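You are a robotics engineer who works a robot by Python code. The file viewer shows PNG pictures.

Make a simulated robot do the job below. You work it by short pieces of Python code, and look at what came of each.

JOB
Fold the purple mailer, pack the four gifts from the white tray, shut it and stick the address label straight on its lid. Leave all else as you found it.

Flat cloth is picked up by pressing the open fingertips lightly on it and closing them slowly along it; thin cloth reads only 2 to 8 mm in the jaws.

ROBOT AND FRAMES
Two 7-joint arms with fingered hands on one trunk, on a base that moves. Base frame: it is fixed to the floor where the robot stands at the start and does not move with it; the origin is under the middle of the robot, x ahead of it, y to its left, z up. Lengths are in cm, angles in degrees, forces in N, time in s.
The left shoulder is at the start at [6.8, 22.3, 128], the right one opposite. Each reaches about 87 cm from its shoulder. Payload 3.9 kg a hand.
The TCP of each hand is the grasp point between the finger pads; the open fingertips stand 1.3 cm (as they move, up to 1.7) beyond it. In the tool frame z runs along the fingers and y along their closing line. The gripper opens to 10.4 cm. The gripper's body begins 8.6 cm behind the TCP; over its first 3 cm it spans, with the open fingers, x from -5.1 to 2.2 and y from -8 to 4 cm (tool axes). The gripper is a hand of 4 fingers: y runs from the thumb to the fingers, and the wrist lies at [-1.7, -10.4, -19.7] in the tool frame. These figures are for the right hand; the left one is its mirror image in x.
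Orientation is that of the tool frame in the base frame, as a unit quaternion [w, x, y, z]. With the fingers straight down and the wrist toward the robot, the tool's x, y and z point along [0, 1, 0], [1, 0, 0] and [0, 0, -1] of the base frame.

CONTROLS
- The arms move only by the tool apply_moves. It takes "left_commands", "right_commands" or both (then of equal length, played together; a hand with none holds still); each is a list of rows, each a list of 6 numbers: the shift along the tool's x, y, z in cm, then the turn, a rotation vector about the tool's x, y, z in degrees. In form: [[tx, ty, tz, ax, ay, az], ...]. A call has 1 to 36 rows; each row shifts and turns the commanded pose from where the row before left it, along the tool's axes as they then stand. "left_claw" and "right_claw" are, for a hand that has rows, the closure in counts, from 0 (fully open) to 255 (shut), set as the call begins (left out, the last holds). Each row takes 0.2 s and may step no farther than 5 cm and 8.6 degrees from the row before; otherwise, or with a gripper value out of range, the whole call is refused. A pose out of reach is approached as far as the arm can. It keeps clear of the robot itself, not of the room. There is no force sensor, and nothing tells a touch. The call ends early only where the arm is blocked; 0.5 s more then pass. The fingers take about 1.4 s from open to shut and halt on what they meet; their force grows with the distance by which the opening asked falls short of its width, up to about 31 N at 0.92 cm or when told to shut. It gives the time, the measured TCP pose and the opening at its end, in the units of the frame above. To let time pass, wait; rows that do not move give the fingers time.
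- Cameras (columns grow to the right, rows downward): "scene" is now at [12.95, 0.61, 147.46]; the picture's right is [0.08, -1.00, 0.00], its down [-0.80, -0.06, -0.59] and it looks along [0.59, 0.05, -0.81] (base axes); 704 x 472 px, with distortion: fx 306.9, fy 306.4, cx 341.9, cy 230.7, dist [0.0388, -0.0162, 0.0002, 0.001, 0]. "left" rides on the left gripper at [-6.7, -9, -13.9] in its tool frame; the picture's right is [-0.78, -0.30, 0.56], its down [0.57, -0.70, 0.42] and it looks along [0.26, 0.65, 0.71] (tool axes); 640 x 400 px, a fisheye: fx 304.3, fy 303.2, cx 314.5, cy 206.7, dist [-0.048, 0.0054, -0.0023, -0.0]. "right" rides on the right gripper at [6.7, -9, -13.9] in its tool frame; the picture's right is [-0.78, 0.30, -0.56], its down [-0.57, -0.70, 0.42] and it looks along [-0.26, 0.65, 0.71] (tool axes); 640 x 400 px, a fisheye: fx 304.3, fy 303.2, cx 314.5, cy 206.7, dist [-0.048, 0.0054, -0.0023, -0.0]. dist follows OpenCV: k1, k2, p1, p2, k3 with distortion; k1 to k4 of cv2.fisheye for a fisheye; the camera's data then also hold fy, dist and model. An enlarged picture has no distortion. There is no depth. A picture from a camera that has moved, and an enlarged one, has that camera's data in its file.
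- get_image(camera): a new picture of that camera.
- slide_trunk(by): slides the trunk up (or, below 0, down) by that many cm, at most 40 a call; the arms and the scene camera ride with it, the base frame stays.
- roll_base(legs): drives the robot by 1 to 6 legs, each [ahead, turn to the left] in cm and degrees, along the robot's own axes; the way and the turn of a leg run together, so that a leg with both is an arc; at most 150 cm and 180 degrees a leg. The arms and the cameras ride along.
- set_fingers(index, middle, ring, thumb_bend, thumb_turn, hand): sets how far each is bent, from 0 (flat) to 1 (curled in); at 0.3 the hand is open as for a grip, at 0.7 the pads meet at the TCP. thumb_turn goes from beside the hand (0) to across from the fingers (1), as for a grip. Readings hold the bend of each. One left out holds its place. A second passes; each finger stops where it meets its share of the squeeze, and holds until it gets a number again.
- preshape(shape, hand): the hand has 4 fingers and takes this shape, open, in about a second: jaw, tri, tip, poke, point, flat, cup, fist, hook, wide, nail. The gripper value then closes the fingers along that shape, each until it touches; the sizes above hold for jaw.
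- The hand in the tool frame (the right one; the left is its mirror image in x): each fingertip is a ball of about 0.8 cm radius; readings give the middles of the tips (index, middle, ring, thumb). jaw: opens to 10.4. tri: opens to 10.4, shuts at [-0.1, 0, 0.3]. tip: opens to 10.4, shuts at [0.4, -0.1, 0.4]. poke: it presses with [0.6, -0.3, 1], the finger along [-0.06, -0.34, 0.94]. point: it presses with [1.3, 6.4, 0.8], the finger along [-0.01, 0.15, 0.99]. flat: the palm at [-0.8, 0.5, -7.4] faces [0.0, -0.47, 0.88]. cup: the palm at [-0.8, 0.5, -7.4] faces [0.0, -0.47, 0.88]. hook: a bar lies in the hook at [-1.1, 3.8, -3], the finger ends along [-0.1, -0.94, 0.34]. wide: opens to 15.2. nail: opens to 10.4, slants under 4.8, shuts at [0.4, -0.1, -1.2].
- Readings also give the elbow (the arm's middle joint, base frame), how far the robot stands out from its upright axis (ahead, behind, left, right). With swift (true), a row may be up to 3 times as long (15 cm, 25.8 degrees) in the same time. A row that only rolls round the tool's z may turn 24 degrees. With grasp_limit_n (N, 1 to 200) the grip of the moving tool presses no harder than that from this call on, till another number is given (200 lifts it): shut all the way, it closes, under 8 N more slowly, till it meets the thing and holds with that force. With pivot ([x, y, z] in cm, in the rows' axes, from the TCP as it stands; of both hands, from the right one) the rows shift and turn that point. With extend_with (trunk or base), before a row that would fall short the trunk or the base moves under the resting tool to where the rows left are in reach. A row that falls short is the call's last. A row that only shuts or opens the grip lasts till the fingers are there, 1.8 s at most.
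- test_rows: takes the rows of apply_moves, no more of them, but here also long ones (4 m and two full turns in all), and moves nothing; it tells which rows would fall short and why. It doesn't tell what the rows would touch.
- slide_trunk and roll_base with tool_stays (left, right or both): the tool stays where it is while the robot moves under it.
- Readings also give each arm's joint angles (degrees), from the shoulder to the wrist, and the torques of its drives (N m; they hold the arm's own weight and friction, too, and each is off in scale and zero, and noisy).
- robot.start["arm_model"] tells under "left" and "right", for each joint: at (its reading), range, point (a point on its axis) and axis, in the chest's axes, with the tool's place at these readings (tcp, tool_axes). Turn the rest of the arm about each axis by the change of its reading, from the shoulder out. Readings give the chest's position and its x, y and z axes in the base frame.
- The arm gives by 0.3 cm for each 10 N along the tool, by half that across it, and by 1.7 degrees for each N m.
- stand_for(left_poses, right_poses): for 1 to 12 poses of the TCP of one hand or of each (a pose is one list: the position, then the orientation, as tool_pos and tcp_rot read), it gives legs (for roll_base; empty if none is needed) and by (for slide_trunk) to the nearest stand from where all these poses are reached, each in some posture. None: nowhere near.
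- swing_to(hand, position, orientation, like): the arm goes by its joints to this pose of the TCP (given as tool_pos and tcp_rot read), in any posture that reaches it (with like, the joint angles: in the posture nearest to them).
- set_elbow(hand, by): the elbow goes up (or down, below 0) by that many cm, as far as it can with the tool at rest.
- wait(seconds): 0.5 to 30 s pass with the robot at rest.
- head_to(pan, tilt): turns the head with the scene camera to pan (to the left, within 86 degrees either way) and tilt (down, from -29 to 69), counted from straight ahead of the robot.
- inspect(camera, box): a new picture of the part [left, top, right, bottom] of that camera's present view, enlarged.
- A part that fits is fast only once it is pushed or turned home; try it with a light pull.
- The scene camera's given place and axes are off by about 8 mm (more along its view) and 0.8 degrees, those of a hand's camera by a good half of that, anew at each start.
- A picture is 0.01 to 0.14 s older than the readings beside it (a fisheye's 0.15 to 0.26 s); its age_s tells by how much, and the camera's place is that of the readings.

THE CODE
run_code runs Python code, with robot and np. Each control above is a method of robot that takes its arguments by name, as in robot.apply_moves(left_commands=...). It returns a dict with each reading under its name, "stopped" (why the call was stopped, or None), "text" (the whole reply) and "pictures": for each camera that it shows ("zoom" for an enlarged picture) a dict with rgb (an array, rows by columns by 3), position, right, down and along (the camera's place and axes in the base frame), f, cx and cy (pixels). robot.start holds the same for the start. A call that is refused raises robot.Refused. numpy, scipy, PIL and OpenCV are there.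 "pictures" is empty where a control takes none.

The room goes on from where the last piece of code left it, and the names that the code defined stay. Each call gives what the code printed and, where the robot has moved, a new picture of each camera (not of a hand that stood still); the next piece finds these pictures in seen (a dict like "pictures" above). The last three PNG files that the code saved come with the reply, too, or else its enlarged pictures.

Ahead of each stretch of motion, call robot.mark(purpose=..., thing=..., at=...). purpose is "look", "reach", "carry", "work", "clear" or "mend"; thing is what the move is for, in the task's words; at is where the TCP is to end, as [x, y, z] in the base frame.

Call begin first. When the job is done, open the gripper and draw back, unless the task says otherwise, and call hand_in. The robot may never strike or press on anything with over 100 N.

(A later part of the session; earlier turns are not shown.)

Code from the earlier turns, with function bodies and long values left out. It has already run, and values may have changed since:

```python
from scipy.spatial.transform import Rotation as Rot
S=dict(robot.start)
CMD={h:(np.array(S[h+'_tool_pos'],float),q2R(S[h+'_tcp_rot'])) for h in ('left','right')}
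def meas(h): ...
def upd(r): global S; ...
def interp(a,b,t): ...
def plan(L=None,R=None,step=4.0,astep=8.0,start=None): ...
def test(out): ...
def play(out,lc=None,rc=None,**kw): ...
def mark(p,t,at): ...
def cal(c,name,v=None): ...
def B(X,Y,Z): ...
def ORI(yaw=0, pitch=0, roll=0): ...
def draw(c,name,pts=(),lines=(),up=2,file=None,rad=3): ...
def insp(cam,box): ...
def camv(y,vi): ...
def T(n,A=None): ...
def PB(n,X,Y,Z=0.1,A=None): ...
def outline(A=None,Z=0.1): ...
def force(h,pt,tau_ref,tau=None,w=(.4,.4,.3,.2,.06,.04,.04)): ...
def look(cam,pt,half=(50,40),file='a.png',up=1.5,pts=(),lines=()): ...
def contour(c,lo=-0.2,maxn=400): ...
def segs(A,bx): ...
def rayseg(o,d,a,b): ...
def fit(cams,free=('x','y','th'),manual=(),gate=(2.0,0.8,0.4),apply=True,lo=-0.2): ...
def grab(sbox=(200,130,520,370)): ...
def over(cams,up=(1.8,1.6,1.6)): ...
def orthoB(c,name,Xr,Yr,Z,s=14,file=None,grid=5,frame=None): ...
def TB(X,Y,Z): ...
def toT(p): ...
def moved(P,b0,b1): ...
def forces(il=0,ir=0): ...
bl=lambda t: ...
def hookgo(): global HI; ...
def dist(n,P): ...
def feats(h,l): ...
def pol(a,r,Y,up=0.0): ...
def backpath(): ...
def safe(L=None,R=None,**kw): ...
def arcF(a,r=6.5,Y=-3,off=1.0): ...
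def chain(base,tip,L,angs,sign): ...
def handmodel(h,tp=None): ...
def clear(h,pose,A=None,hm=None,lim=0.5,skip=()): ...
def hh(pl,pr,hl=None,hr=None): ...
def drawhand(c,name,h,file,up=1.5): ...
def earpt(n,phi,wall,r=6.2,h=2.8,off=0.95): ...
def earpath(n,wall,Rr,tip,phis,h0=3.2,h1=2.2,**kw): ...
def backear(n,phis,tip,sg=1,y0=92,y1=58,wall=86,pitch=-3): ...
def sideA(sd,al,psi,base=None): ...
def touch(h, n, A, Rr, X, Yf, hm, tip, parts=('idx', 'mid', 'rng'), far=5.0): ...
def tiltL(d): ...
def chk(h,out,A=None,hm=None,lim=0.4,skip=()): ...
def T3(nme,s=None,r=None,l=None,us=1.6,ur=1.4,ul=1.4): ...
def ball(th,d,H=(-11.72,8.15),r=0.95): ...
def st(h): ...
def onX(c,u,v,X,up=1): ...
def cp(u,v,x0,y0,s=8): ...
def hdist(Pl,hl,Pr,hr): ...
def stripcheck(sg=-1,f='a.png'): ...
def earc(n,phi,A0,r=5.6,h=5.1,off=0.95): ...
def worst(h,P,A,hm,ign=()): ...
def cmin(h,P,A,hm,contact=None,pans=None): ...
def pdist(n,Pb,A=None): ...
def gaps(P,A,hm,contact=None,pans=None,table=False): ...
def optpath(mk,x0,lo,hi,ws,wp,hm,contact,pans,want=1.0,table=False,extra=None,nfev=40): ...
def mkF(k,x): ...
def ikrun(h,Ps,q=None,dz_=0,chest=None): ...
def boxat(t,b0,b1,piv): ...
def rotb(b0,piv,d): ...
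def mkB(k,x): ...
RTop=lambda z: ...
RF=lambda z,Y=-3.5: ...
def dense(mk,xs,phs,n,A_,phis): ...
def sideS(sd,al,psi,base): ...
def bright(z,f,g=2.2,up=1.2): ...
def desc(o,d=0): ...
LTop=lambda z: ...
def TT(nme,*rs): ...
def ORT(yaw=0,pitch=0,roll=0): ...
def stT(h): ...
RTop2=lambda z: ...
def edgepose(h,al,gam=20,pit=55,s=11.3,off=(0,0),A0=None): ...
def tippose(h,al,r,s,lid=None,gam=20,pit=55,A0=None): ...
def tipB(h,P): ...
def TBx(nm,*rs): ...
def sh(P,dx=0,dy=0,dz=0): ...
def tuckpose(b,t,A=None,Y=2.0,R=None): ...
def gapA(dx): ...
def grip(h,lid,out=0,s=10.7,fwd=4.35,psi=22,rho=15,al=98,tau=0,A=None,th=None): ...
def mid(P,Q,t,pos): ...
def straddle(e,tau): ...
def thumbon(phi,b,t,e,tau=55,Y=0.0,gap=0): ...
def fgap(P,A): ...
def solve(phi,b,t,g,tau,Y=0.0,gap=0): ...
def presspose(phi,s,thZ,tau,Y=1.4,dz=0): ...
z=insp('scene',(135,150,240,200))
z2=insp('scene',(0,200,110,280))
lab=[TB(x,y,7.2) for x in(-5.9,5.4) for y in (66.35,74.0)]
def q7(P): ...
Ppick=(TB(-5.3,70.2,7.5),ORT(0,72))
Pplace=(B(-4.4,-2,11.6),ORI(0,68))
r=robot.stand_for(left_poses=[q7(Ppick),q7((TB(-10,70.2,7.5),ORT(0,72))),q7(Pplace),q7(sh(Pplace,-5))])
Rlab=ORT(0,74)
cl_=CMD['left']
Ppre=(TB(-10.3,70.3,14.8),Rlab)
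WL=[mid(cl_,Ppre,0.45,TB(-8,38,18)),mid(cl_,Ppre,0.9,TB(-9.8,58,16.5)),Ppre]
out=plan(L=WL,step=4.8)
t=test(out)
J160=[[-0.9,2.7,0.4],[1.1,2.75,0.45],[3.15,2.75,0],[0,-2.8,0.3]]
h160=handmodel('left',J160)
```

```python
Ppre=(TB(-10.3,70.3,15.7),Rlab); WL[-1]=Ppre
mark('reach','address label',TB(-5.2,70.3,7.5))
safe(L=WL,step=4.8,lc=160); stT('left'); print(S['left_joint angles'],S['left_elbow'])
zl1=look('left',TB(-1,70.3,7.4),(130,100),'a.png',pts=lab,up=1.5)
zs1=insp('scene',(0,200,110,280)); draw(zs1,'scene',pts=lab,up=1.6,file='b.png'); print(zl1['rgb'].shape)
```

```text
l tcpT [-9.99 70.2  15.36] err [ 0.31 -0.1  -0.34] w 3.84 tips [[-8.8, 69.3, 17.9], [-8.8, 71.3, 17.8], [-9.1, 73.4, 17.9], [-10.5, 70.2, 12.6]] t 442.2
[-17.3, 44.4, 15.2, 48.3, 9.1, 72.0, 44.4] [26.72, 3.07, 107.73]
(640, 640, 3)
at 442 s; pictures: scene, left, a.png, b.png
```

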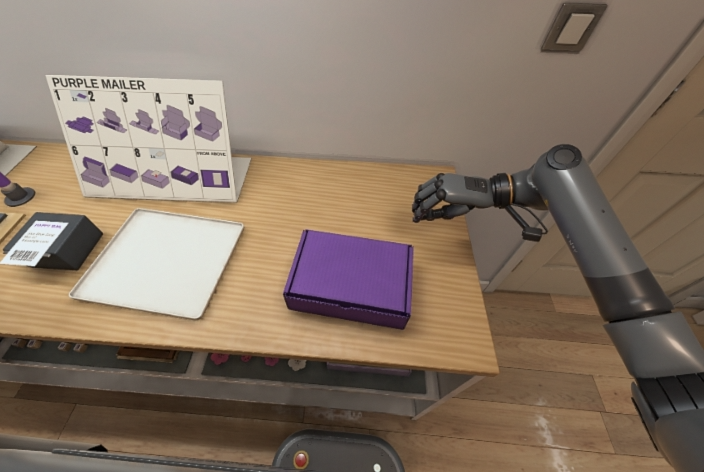

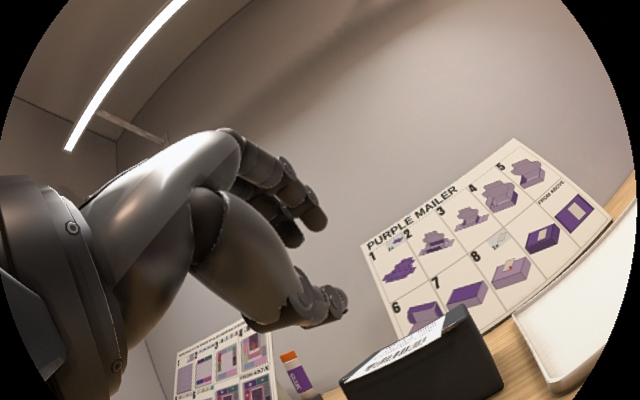

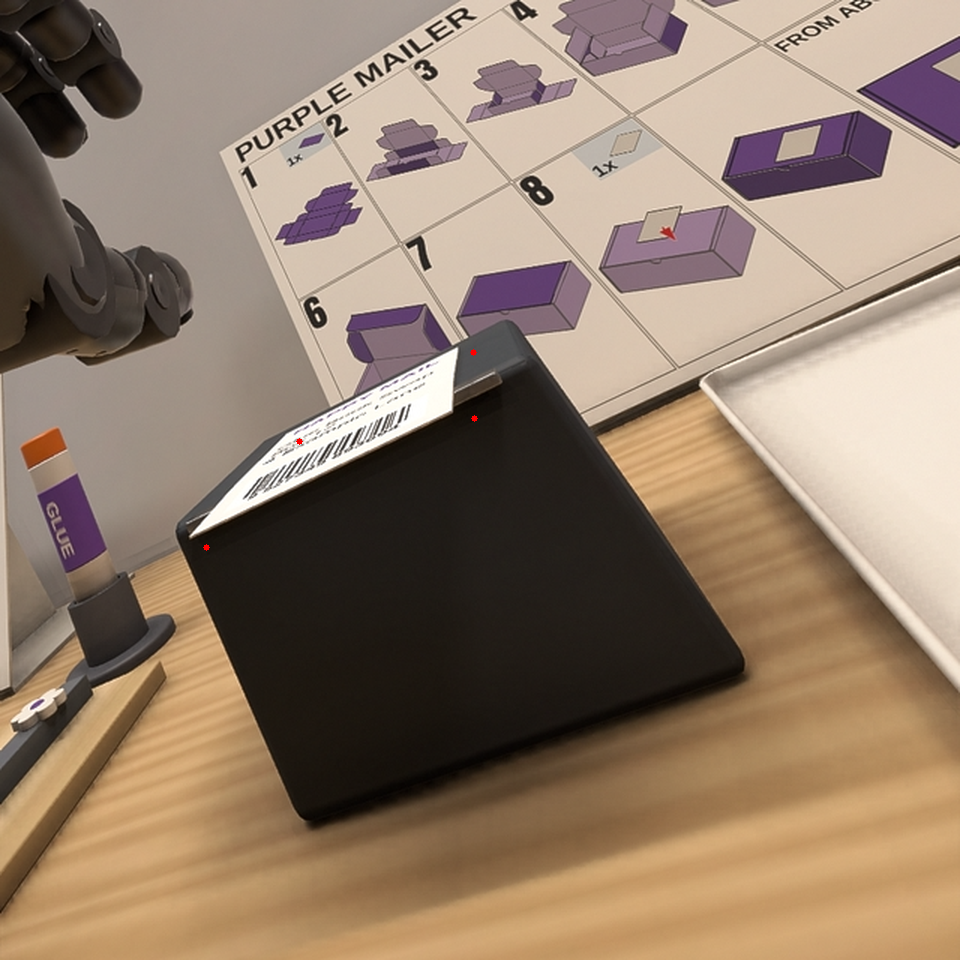

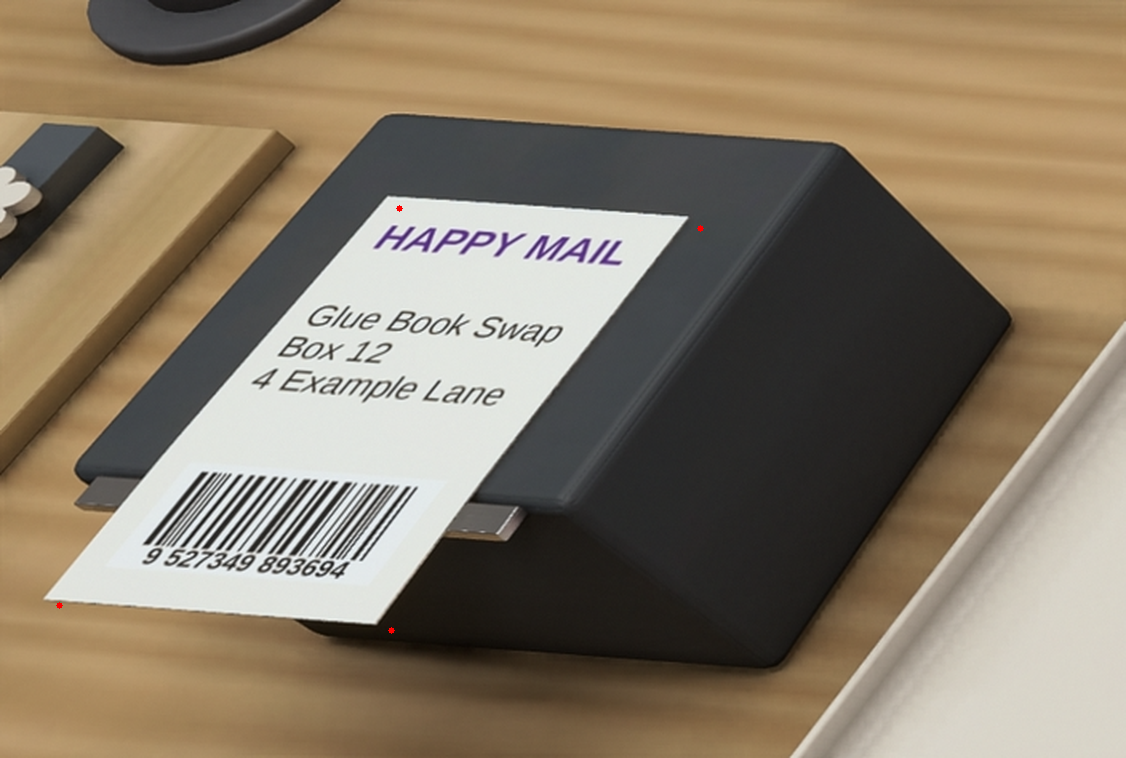

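```python
a,b=cal(zl1,'left'),cal(zs1,'scene')
TT('near R',(a,452,412,1.5),(b,377,624,1.6)); TT('near L',(a,189,538,1.5),(b,45,599,1.6)); TT('far R',(a,459,347,1.5),(b,688,216,1.6))
TT('bar R front',(a,499,372,1.5),(b,507,534,1.6)); TT('printer bottom R',(a,745,672,1.5),(b,775,664,1.6))
z0=S['chest position'][2]
r=upd(robot.slide_trunk(by=-8,tool_stays='right')); print(r['stopped'],S['chest position'][2]-z0)
CMD['left']=(CMD['left'][0]+[0,0,-8.0],CMD['left'][1]); stT('left'); st('right')
zl2=look('left',TB(-4,70.3,7.4),(110,80),'a.png',pts=lab,up=1.5)
zs2=look('scene',TB(-4,70.3,7.4),(55,40),'b.png',pts=lab,up=1.6); print(zs2['rgb'].shape)
```

```text
near R [-5.85 66.66  7.41] [0.1, 0.1]
near L [-5.9  74.25  7.47] [0.12, 0.12]
far R [ 5.58 66.66  7.48] [0.07, 0.07]
bar R front [-3.37 65.38  7.37] [0.11, 0.11]
printer bottom R [-2.41 64.74 -0.02] [0.06, 0.06]
None -7.72999999999999
l tcpT [-10.1   70.18   7.47] err [ 0.2  -0.12 -0.23] w 3.84 tips [[-8.9, 69.3, 10.0], [-8.9, 71.3, 9.9], [-9.2, 73.4, 10.1], [-10.6, 70.2, 4.7]] t 443.9
r tcp [  9.95 -12.38  15.17] err [-0.    0.07  0.02] w 0.0 tips [[9.3, -11.8, 15.1], [11.0, -11.9, 15.1], [13.0, -12.0, 15.4], [10.1, -12.2, 15.0]]
(474, 704, 3)
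at 444 s; pictures: scene, left, a.png, b.png
```

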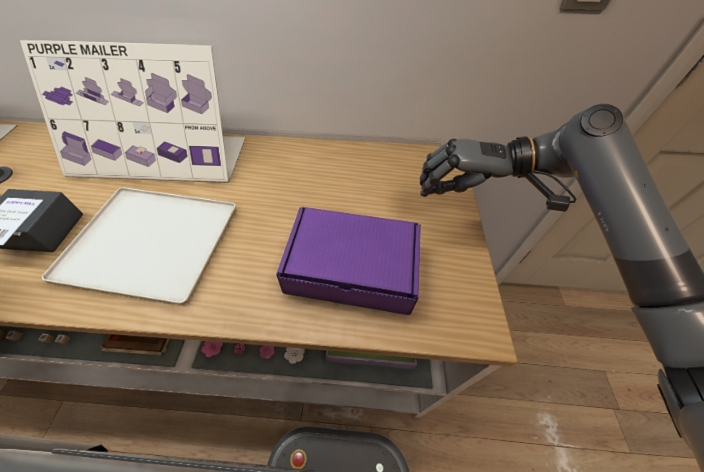

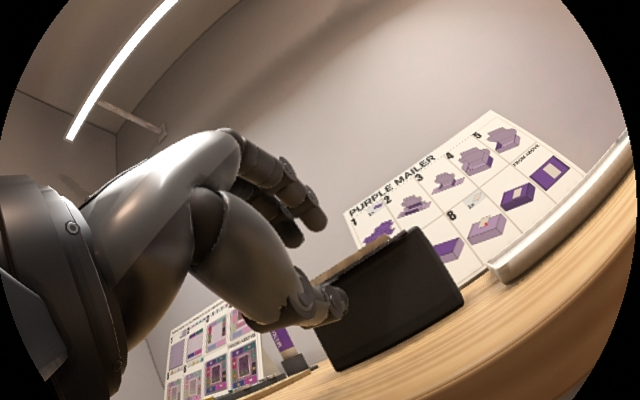

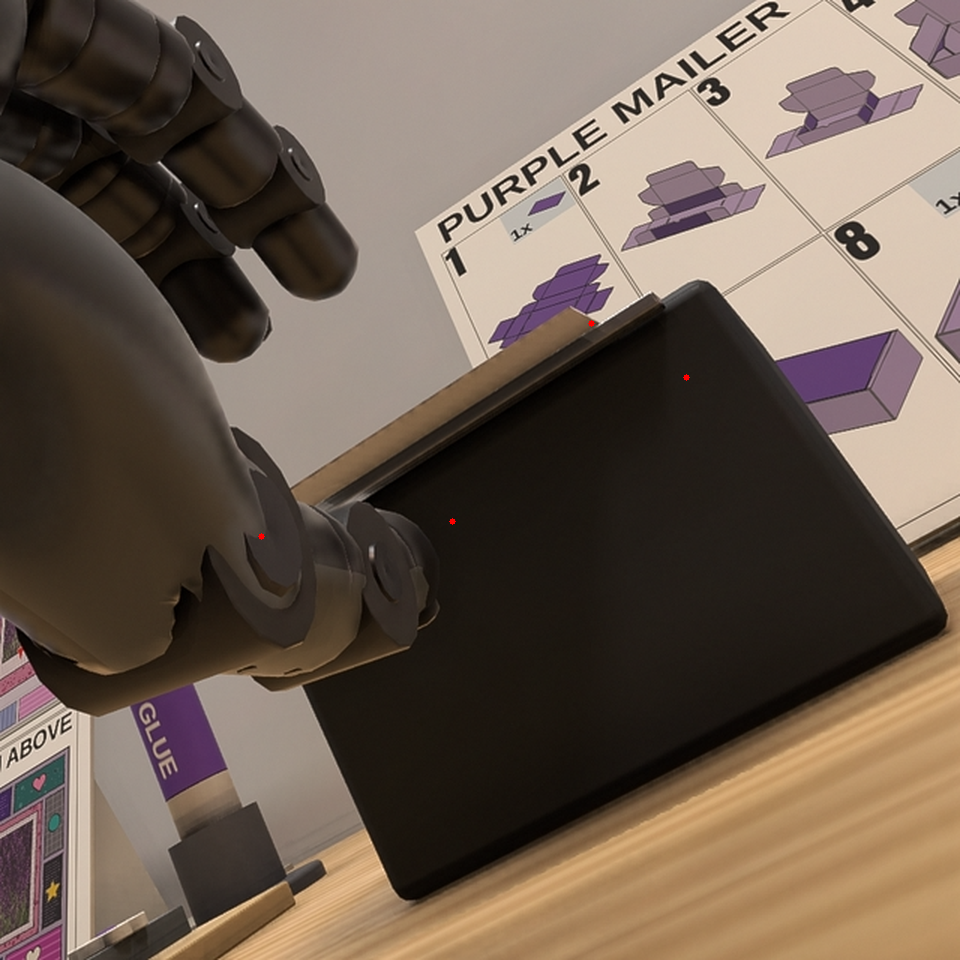

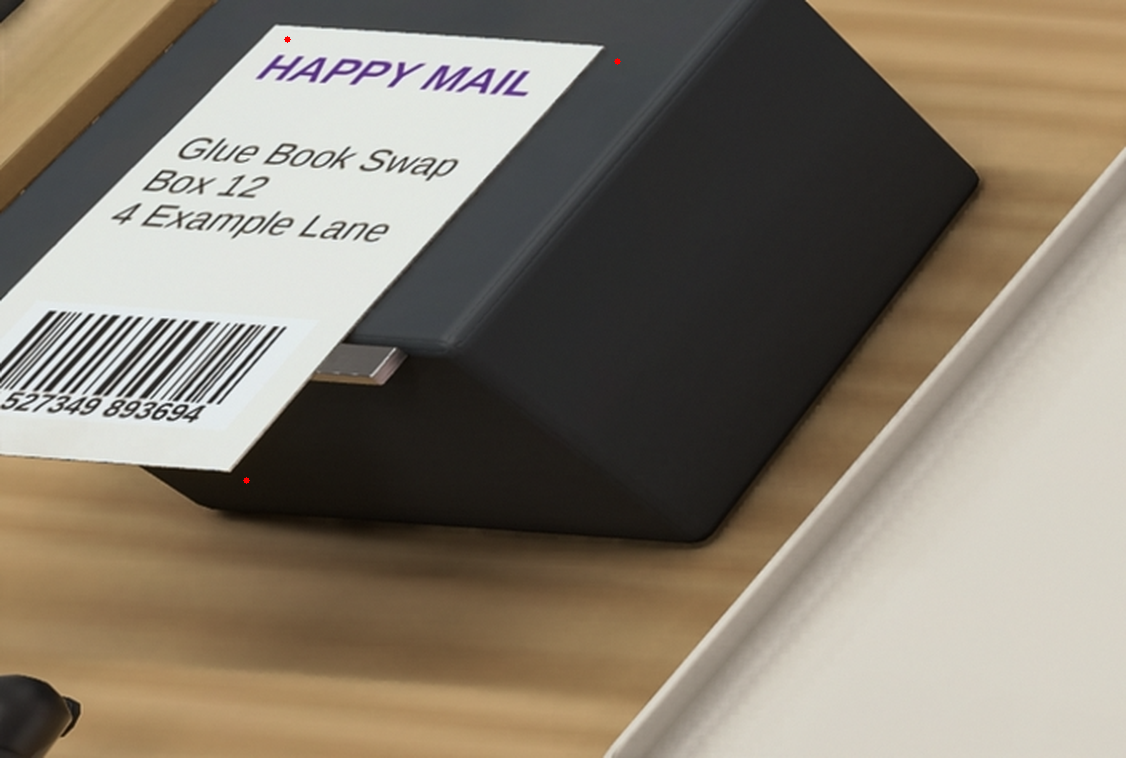

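```python
Pg=(TB(-5.08,70.55,7.8),Rlab)
safe(L=[Pg],step=1.8); stT('left')
zl2=look('left',TB(-4.5,69.5,7.4),(70,52),'a.png',up=1.5); bright(zl2,'a.png',up=1.4)
zs2=look('scene',TB(-4,70.3,7.4),(55,40),'b.png',up=1.4)
```

```text
l tcpT [-4.82 70.34  7.48] err [ 0.26 -0.21 -0.32] w 3.84 tips [[-3.6, 69.4, 10.0], [-3.6, 71.4, 9.9], [-4.0, 73.6, 10.1], [-5.3, 70.3, 4.7]] t 445.1
at 445 s; pictures: scene, left, a.png, b.png
```

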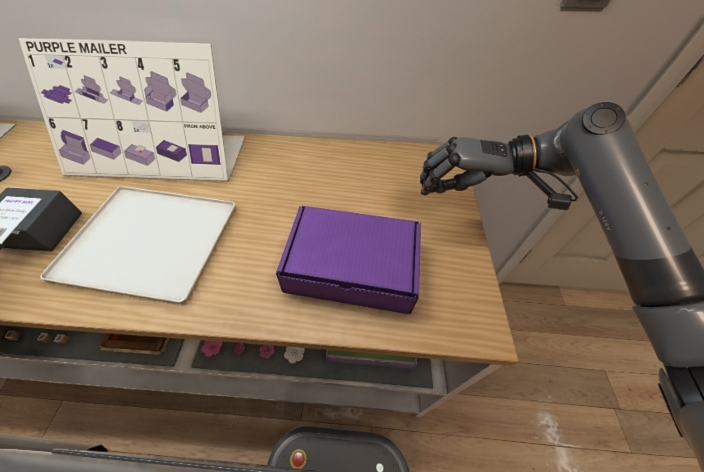

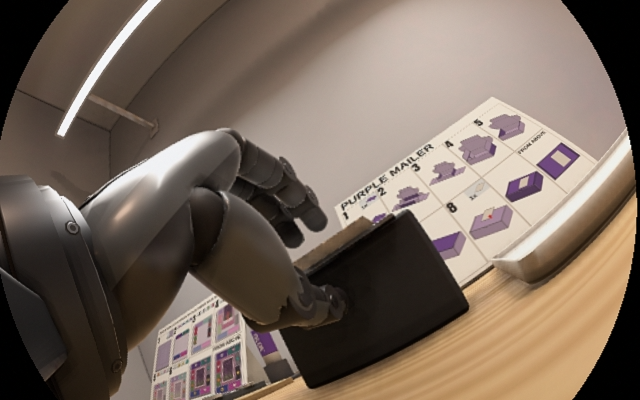

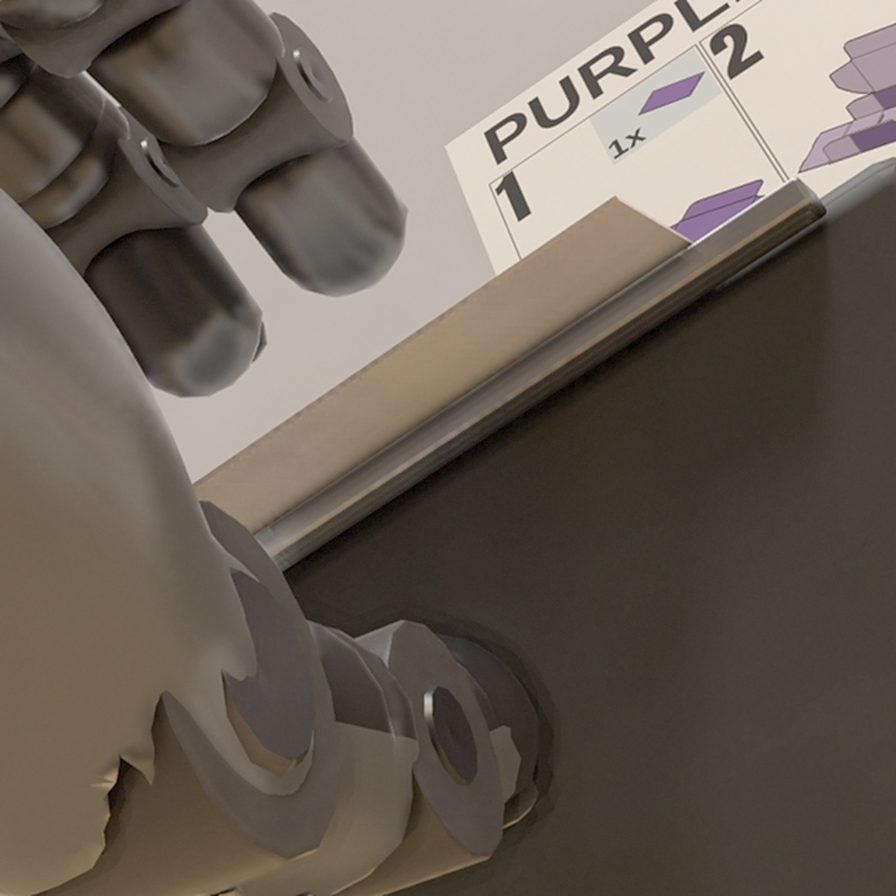

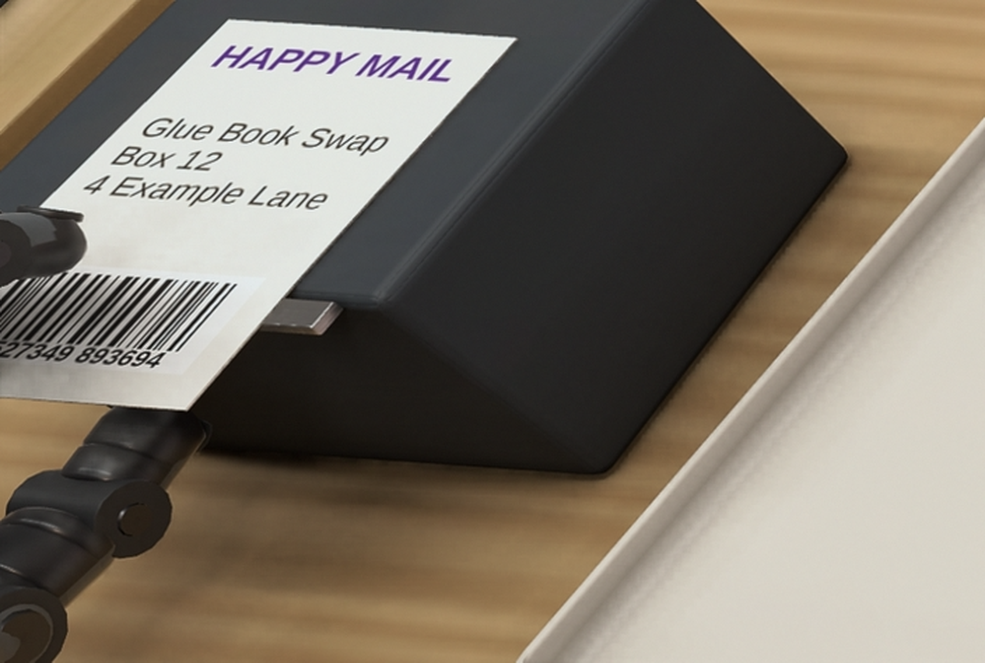

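```python
Pg=(TB(-5.08,70.6,7.95),Rlab)
r=play({'left':[Pg]*5},lc=255,grasp_limit_n=12); stT('left'); print(S['left_fingertips'],S['left_bend'])
zl2=look('left',TB(-4.5,69.5,7.4),(70,52),'a.png',up=1.5); bright(zl2,'a.png',up=1.4)
zs2=look('scene',TB(-4,70.3,7.4),(55,40),'b.png',up=1.4)
```

```text
l tcpT [-4.8  70.52  7.62] err [ 0.28 -0.08 -0.33] w 0.37 tips [[-4.1, 69.7, 8.5], [-4.1, 71.6, 8.2], [-4.5, 73.6, 8.1], [-4.9, 70.5, 6.5]] t 446.6
[[-0.79, 1.04, 0.44], [1.09, 0.74, 0.53], [3.03, 0.58, 0.13], [-0.03, -1.12, 0.24]] [0.68, 0.7, 0.7, 0.68, 1.0]
at 447 s; pictures: scene, left, a.png, b.png
```

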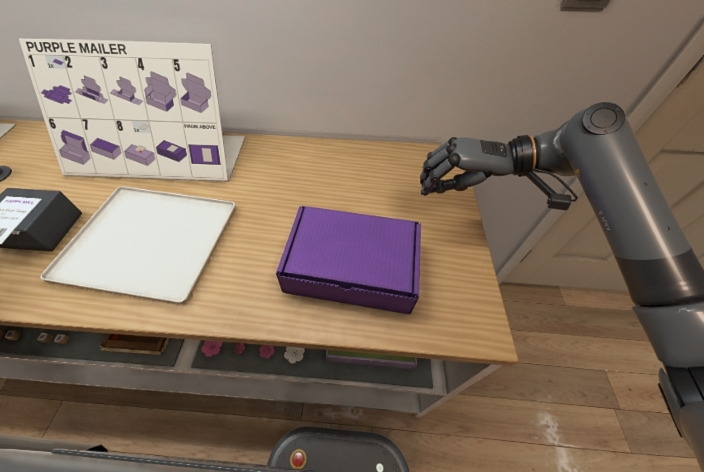

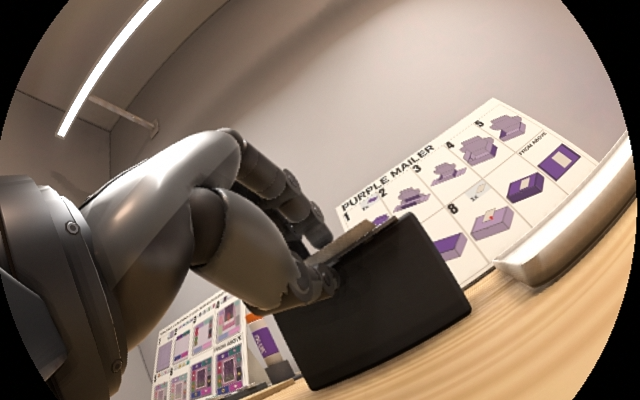

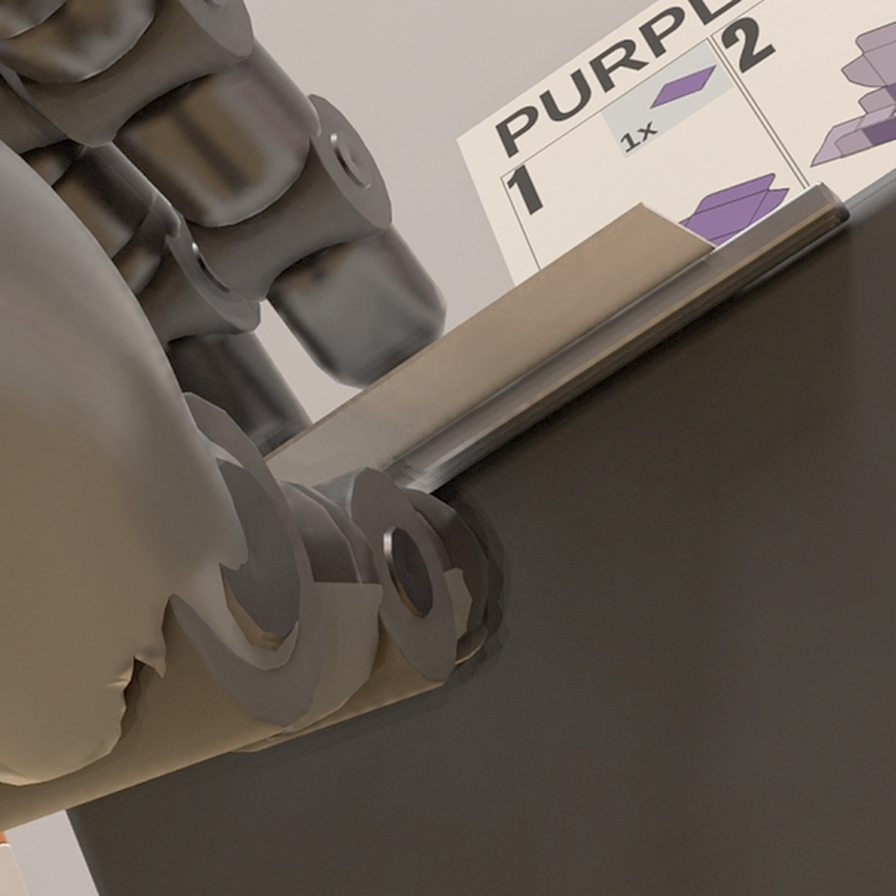

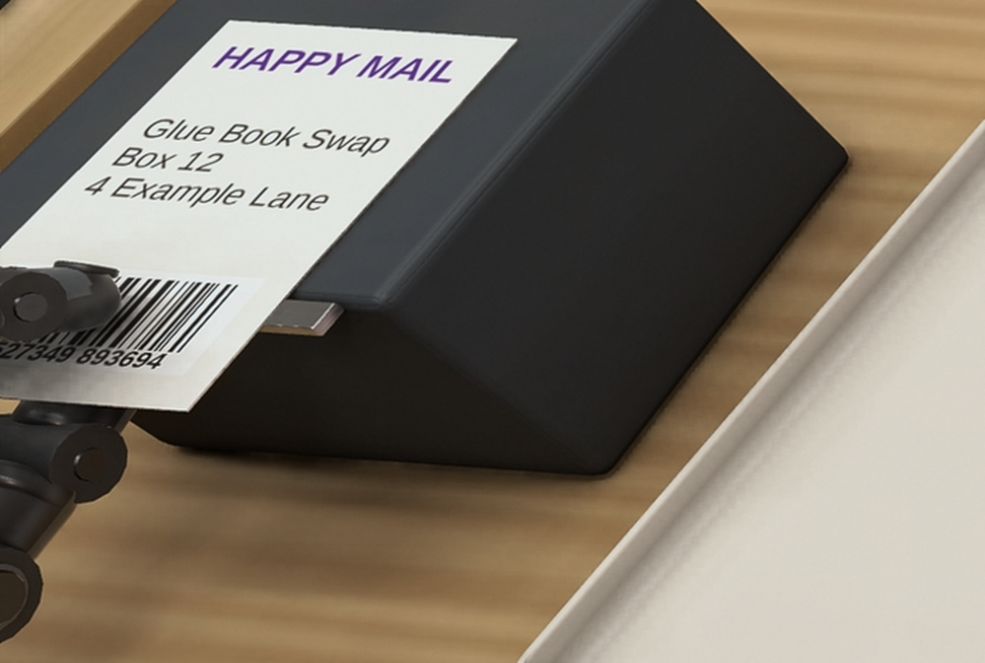

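```python
r=upd(robot.wait(seconds=0.6)); stT('left'); print(S['left_fingertips'],S['left_bend'])
zl2=look('left',TB(-4.5,69.5,7.4),(70,52),'a.png',up=1.5); bright(zl2,'a.png',up=1.2)
zs2=look('scene',TB(-4,70.3,7.4),(55,40),'b.png',up=1.4)
```

```text
l tcpT [-4.77 70.5   7.65] err [ 0.31 -0.1  -0.3 ] w 0.04 tips [[-4.2, 69.9, 8.2], [-4.2, 71.7, 8.1], [-4.5, 73.5, 8.1], [-4.7, 70.5, 6.8]] t 447.2
[[-0.63, 0.67, 0.4], [1.17, 0.56, 0.47], [3.01, 0.46, 0.13], [-0.02, -0.82, 0.28]] [0.71, 0.7, 0.71, 0.7, 1.0]
at 447 s; pictures: scene, left, a.png, b.png
```

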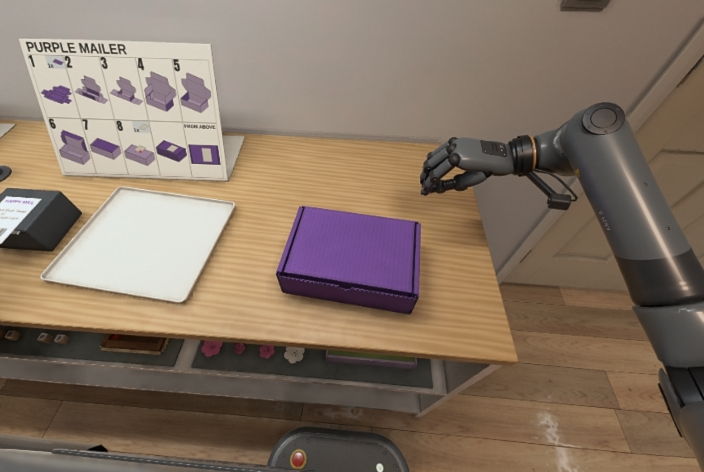

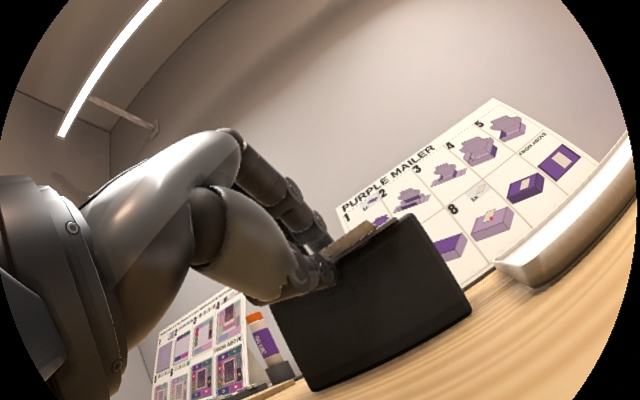

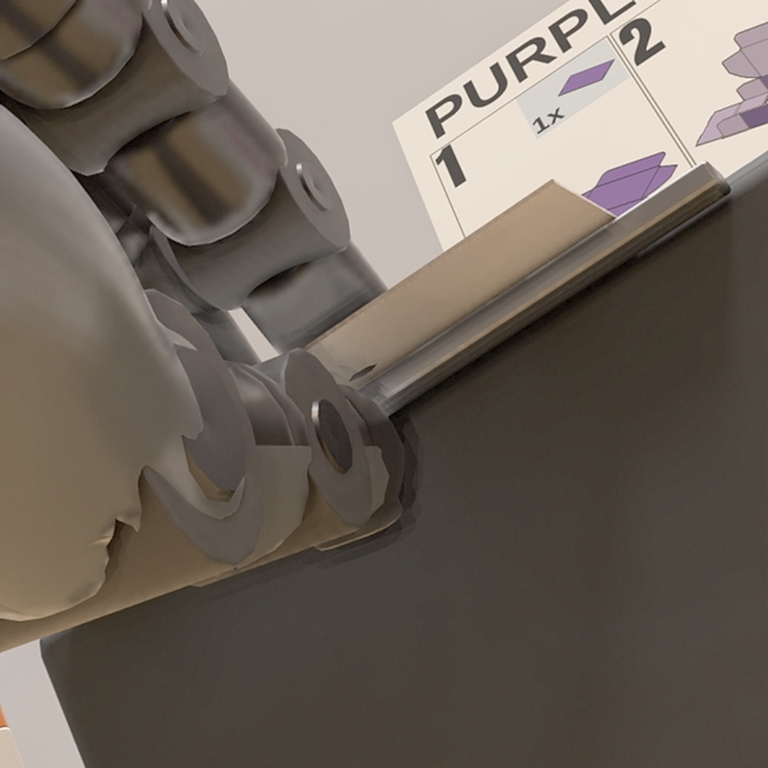

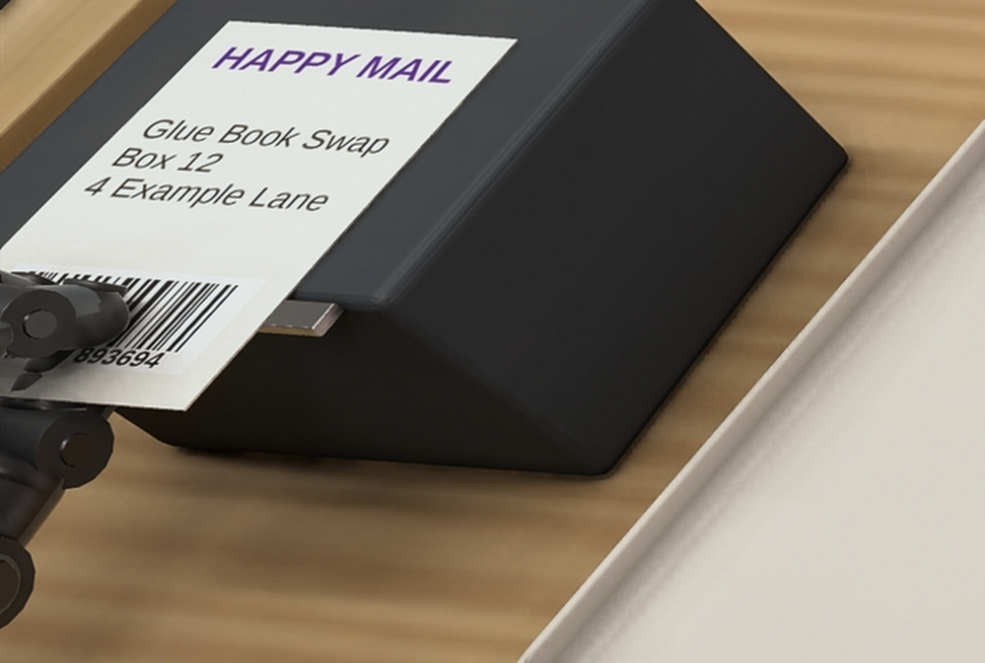

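```python
mark('carry','address label',B(-4.4,-2,11.6))
safe(L=[(TB(-5.9,70.6,8.7),Rlab),(TB(-7.0,70.5,10.6),Rlab)],step=[0.55,1.1]); stT('left'); print(S['left_fingertips'])
zl2=look('left',TB(-2.5,69.5,8.6),(100,75),'a.png',up=1.5); bright(zl2,'a.png',up=1.4)
zs2=look('scene',TB(-2,70.3,7.4),(55,40),'b.png',up=1.4)
```

```text
l tcpT [-6.67 70.36 10.38] err [ 0.33 -0.14 -0.22] w 0.04 tips [[-6.1, 69.6, 10.8], [-6.2, 71.4, 10.8], [-6.5, 73.4, 10.5], [-6.6, 70.4, 9.7]] t 448.8
[[-0.73, 0.59, 0.44], [1.01, 0.52, 0.39], [2.99, 0.2, 0.08], [0.01, -0.67, 0.26]]
at 449 s; pictures: scene, left, a.png, b.png
```

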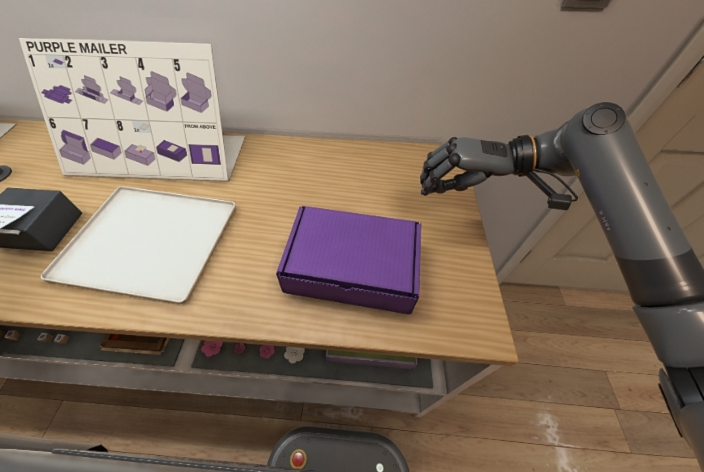

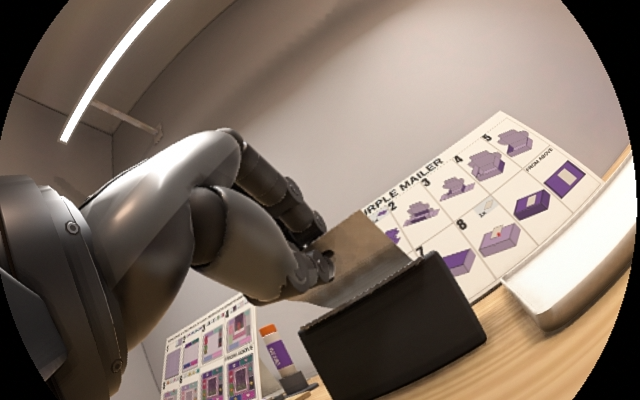

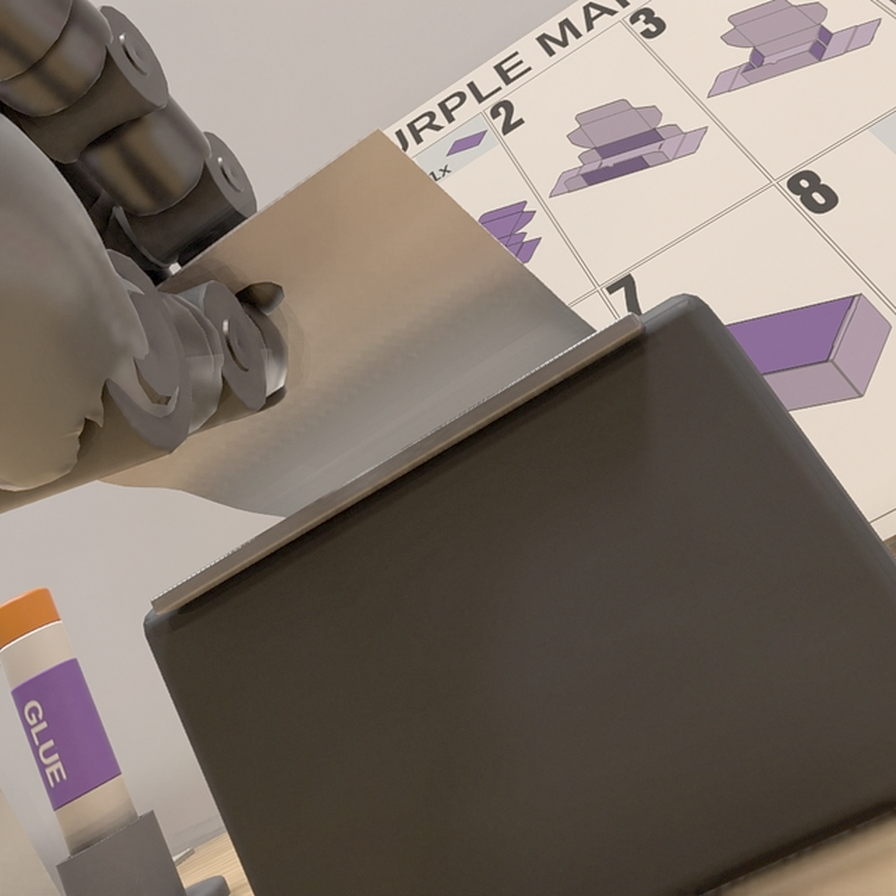

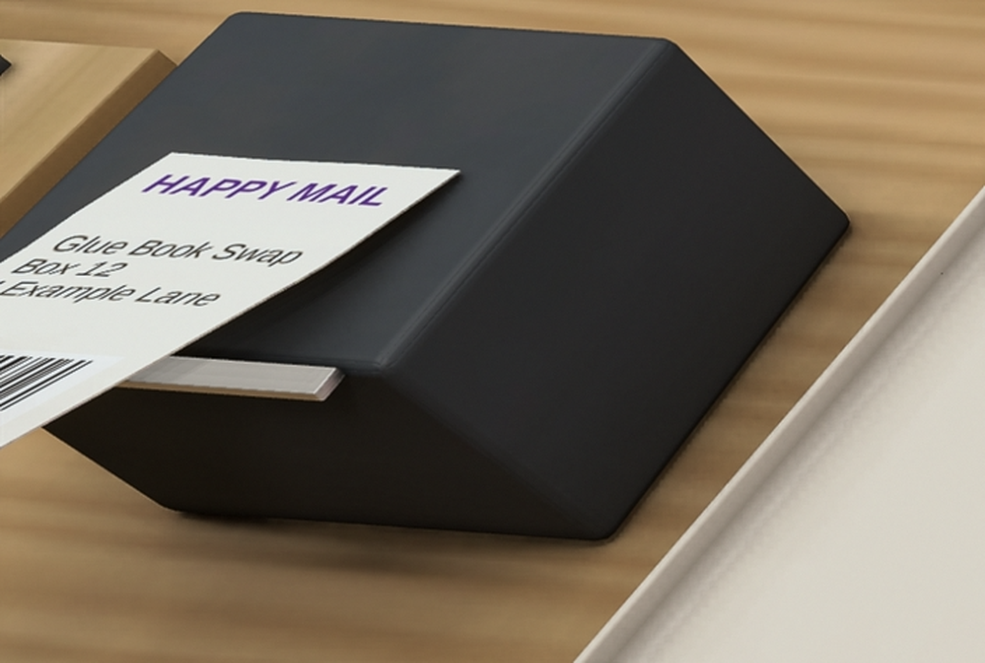

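```python
z0=S['chest position'][2]
r=upd(robot.slide_trunk(by=8,tool_stays='right')); print(r['stopped'],S['chest position'][2]-z0)
CMD['left']=(CMD['left'][0]+[0,0,8.0],CMD['left'][1]); stT('left'); st('right'); print(S['left_fingertips'],S['left_joint angles'])
zl2=look('left',TB(-2.5,69.5,15.6),(130,100),'a.png',up=1.5); bright(zl2,'a.png',up=1.4)
zs2=look('scene',TB(-2,68,12),(60,45),'b.png',up=1.4)
```

```text
None 8.069999999999993
l tcpT [-6.7  70.48 18.23] err [ 0.3  -0.02 -0.37] w 0.04 tips [[-6.1, 69.7, 18.7], [-6.2, 71.5, 18.6], [-6.6, 73.5, 18.4], [-6.6, 70.5, 17.5]] t 450.7
r tcp [ 10.13 -12.33  15.02] err [ 0.17  0.11 -0.13] w 0.0 tips [[9.5, -11.7, 15.0], [11.2, -11.9, 14.9], [13.2, -11.9, 15.3], [10.2, -12.2, 14.8]]
[[-0.73, 0.59, 0.44], [1.01, 0.52, 0.39], [2.99, 0.2, 0.08], [0.01, -0.67, 0.26]] [-16.6, 45.6, 16.9, 53.4, 8.2, 65.4, 45.7]
at 451 s; pictures: scene, left, a.png, b.png
```

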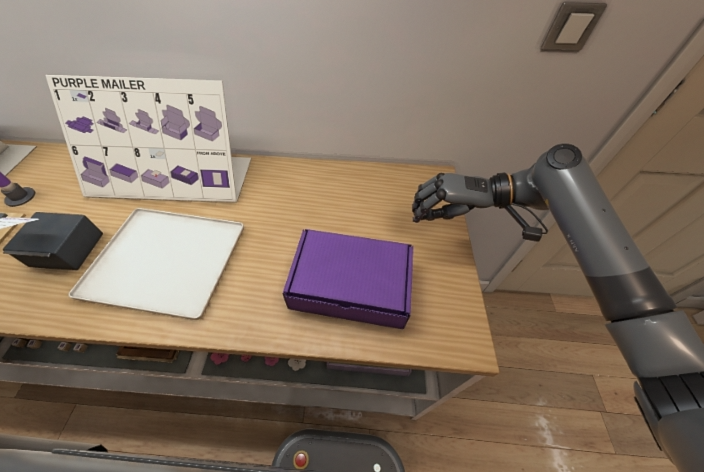

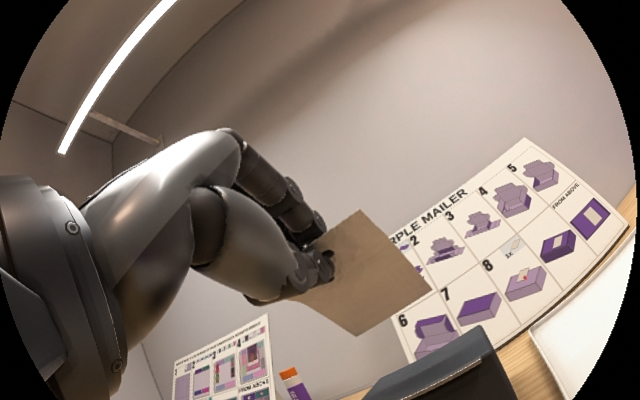

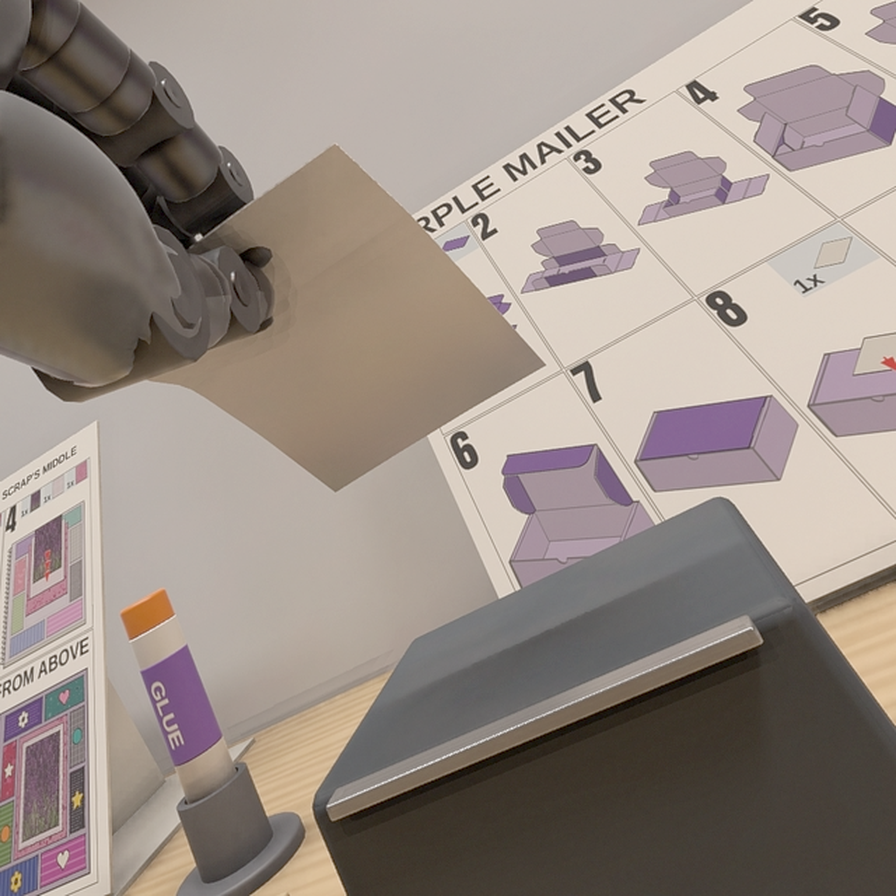

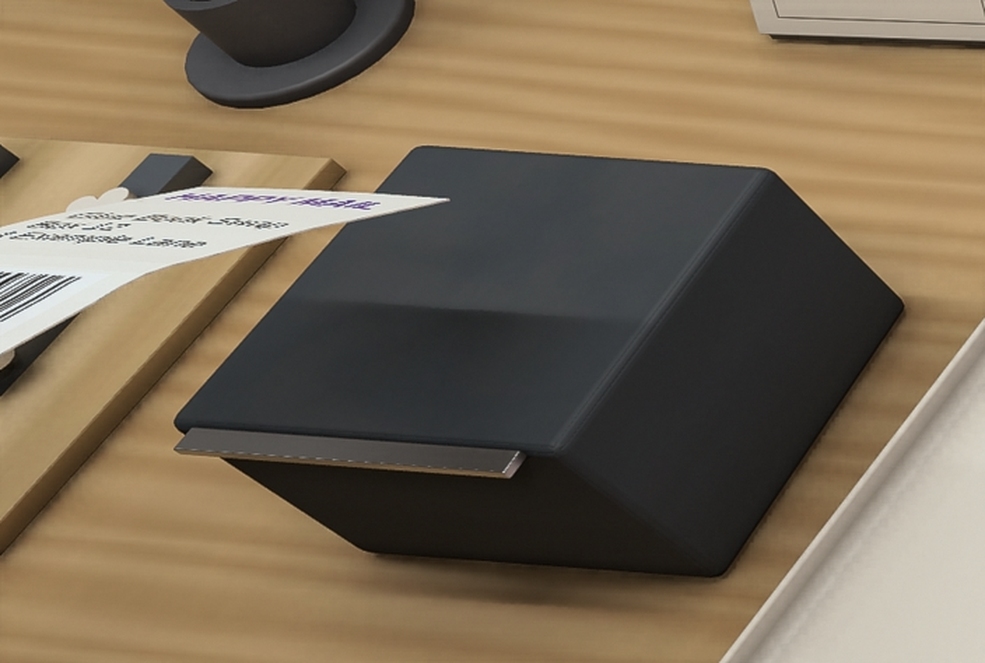

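```python
a,b=cal(zl2,'left'),cal(zs2,'scene')
p,R=meas('left')
for n,u,v in (('far R',(546,365),(449,198)),('far L',(336,491),(186,187)),('kink R',(404,203),(148,272))):
    q=TT(n,(a,*u,1.4),(b,*v,1.4)); print('  tool',np.round((q-p)@R,2))
Pab=(B(-4.4,-2,17.0),ORI(0,74))
WL=[(TB(-6.5,55,18.6),Rlab),mid(CMD['left'],Pab,0.5,TB(-6,30,18.6)),mid(CMD['left'],Pab,0.9,B(-4.4,8,18.3)),Pab]
out=plan(L=WL+[(B(-4.4,-2,11.6),ORI(0,68)),(B(-10,-2,11.6),ORI(0,60))],step=4.5); print(test(out)[:500]); print(ikrun('left',out['left'])[::3])
```

```text
far R [ 1.92 66.15 13.35] [0.13, 0.13]
  tool [-4.28 -2.33  9.65]
far L [ 1.71 73.69 13.22] [0.0, 0.0]
  tool [ 3.26 -2.51  9.44]
kink R [-4.26 66.23 17.94] [0.22, 0.22]
  tool [-4.23  0.39  2.44]
every row is in reach
left fingertips at the last pose, as now bent (base frame): [[64.4, -39.8, 93.8], [64.4, -38.0, 93.7], [64.0, -36.1, 93.6], [63.6, -39.1, 92.8]]
[([-23, 40, 20, 68, 6, 58, 43], 0.0, 43, 56), ([-32, 26, 19, 94, 1, 46, 36], 0.0, 34, 48), ([-39, 13, 10, 111, -7, 39, 28], 0.0, 27, 41), ([-44, 1, -5, 119, -15, 36, 18], 0.0, 22, 36), ([-47, 1, -26, 123, -3, 31, -9], 0.0, 19, 36), ([-42, 1, -43, 120, 16, 32, -40], 0.0, 24, 39), ([-36, 2, -50, 113, 31, 37, -57], 0.0, 25, 43), ([-44, 9, -54, 122, 46, 34, -72], 0.0, 22, 40)]
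at 451 s; pictures: scene
```

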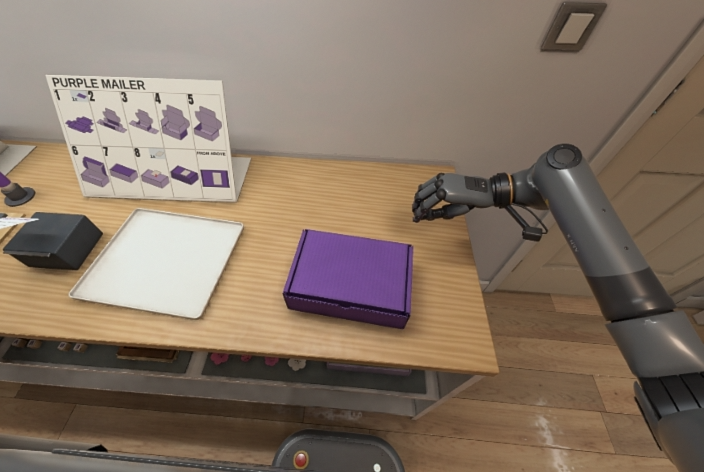

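```python
Pab=(B(-2.4,-1.8,15.2),ORI(2.0,74))
WL=[(TB(-6.5,55,18.6),Rlab),mid(CMD['left'],Pab,0.5,TB(-5,30,18.0)),mid(CMD['left'],Pab,0.9,B(-2.8,7,16.6)),mid(CMD['left'],Pab,1.0,B(-2.45,0.3,15.5)),Pab]
safe(L=WL,step=[4.0,4.8,4.6,3.4,2.2]); r=upd(robot.wait(seconds=0.5)); st('left'); print(S['left_fingertips'],S['left_joint angles'])
zs3=look('scene',B(0,-1,9),(75,50),'a.png',up=1.7); zr3=look('right',B(2,-2,11),(110,110),'b.png',up=1.6); zl3=look('left',B(2,-2,11),(110,110),'c.png',up=1.6)
for z,f,u in ((zs3,'a.png',1.7),(zr3,'b.png',1.6),(zl3,'c.png',1.6)): bright(z,f,up=u)
```

```text
l tcp [-2.2  -1.86 14.96] err [ 0.2  -0.06 -0.24] w 0.04 tips [[-1.7, -2.6, 15.4], [-1.7, -0.8, 15.4], [-2.2, 1.1, 15.1], [-2.1, -1.8, 14.2]]
[[-0.75, 0.56, 0.3], [1.01, 0.52, 0.39], [2.92, 0.13, 0.02], [0.01, -0.67, 0.26]] [-23.0, 9.2, -52.9, 112.1, 49.1, 45.9, -68.7]
at 455 s; pictures: scene, left, a.png, b.png, c.png
```

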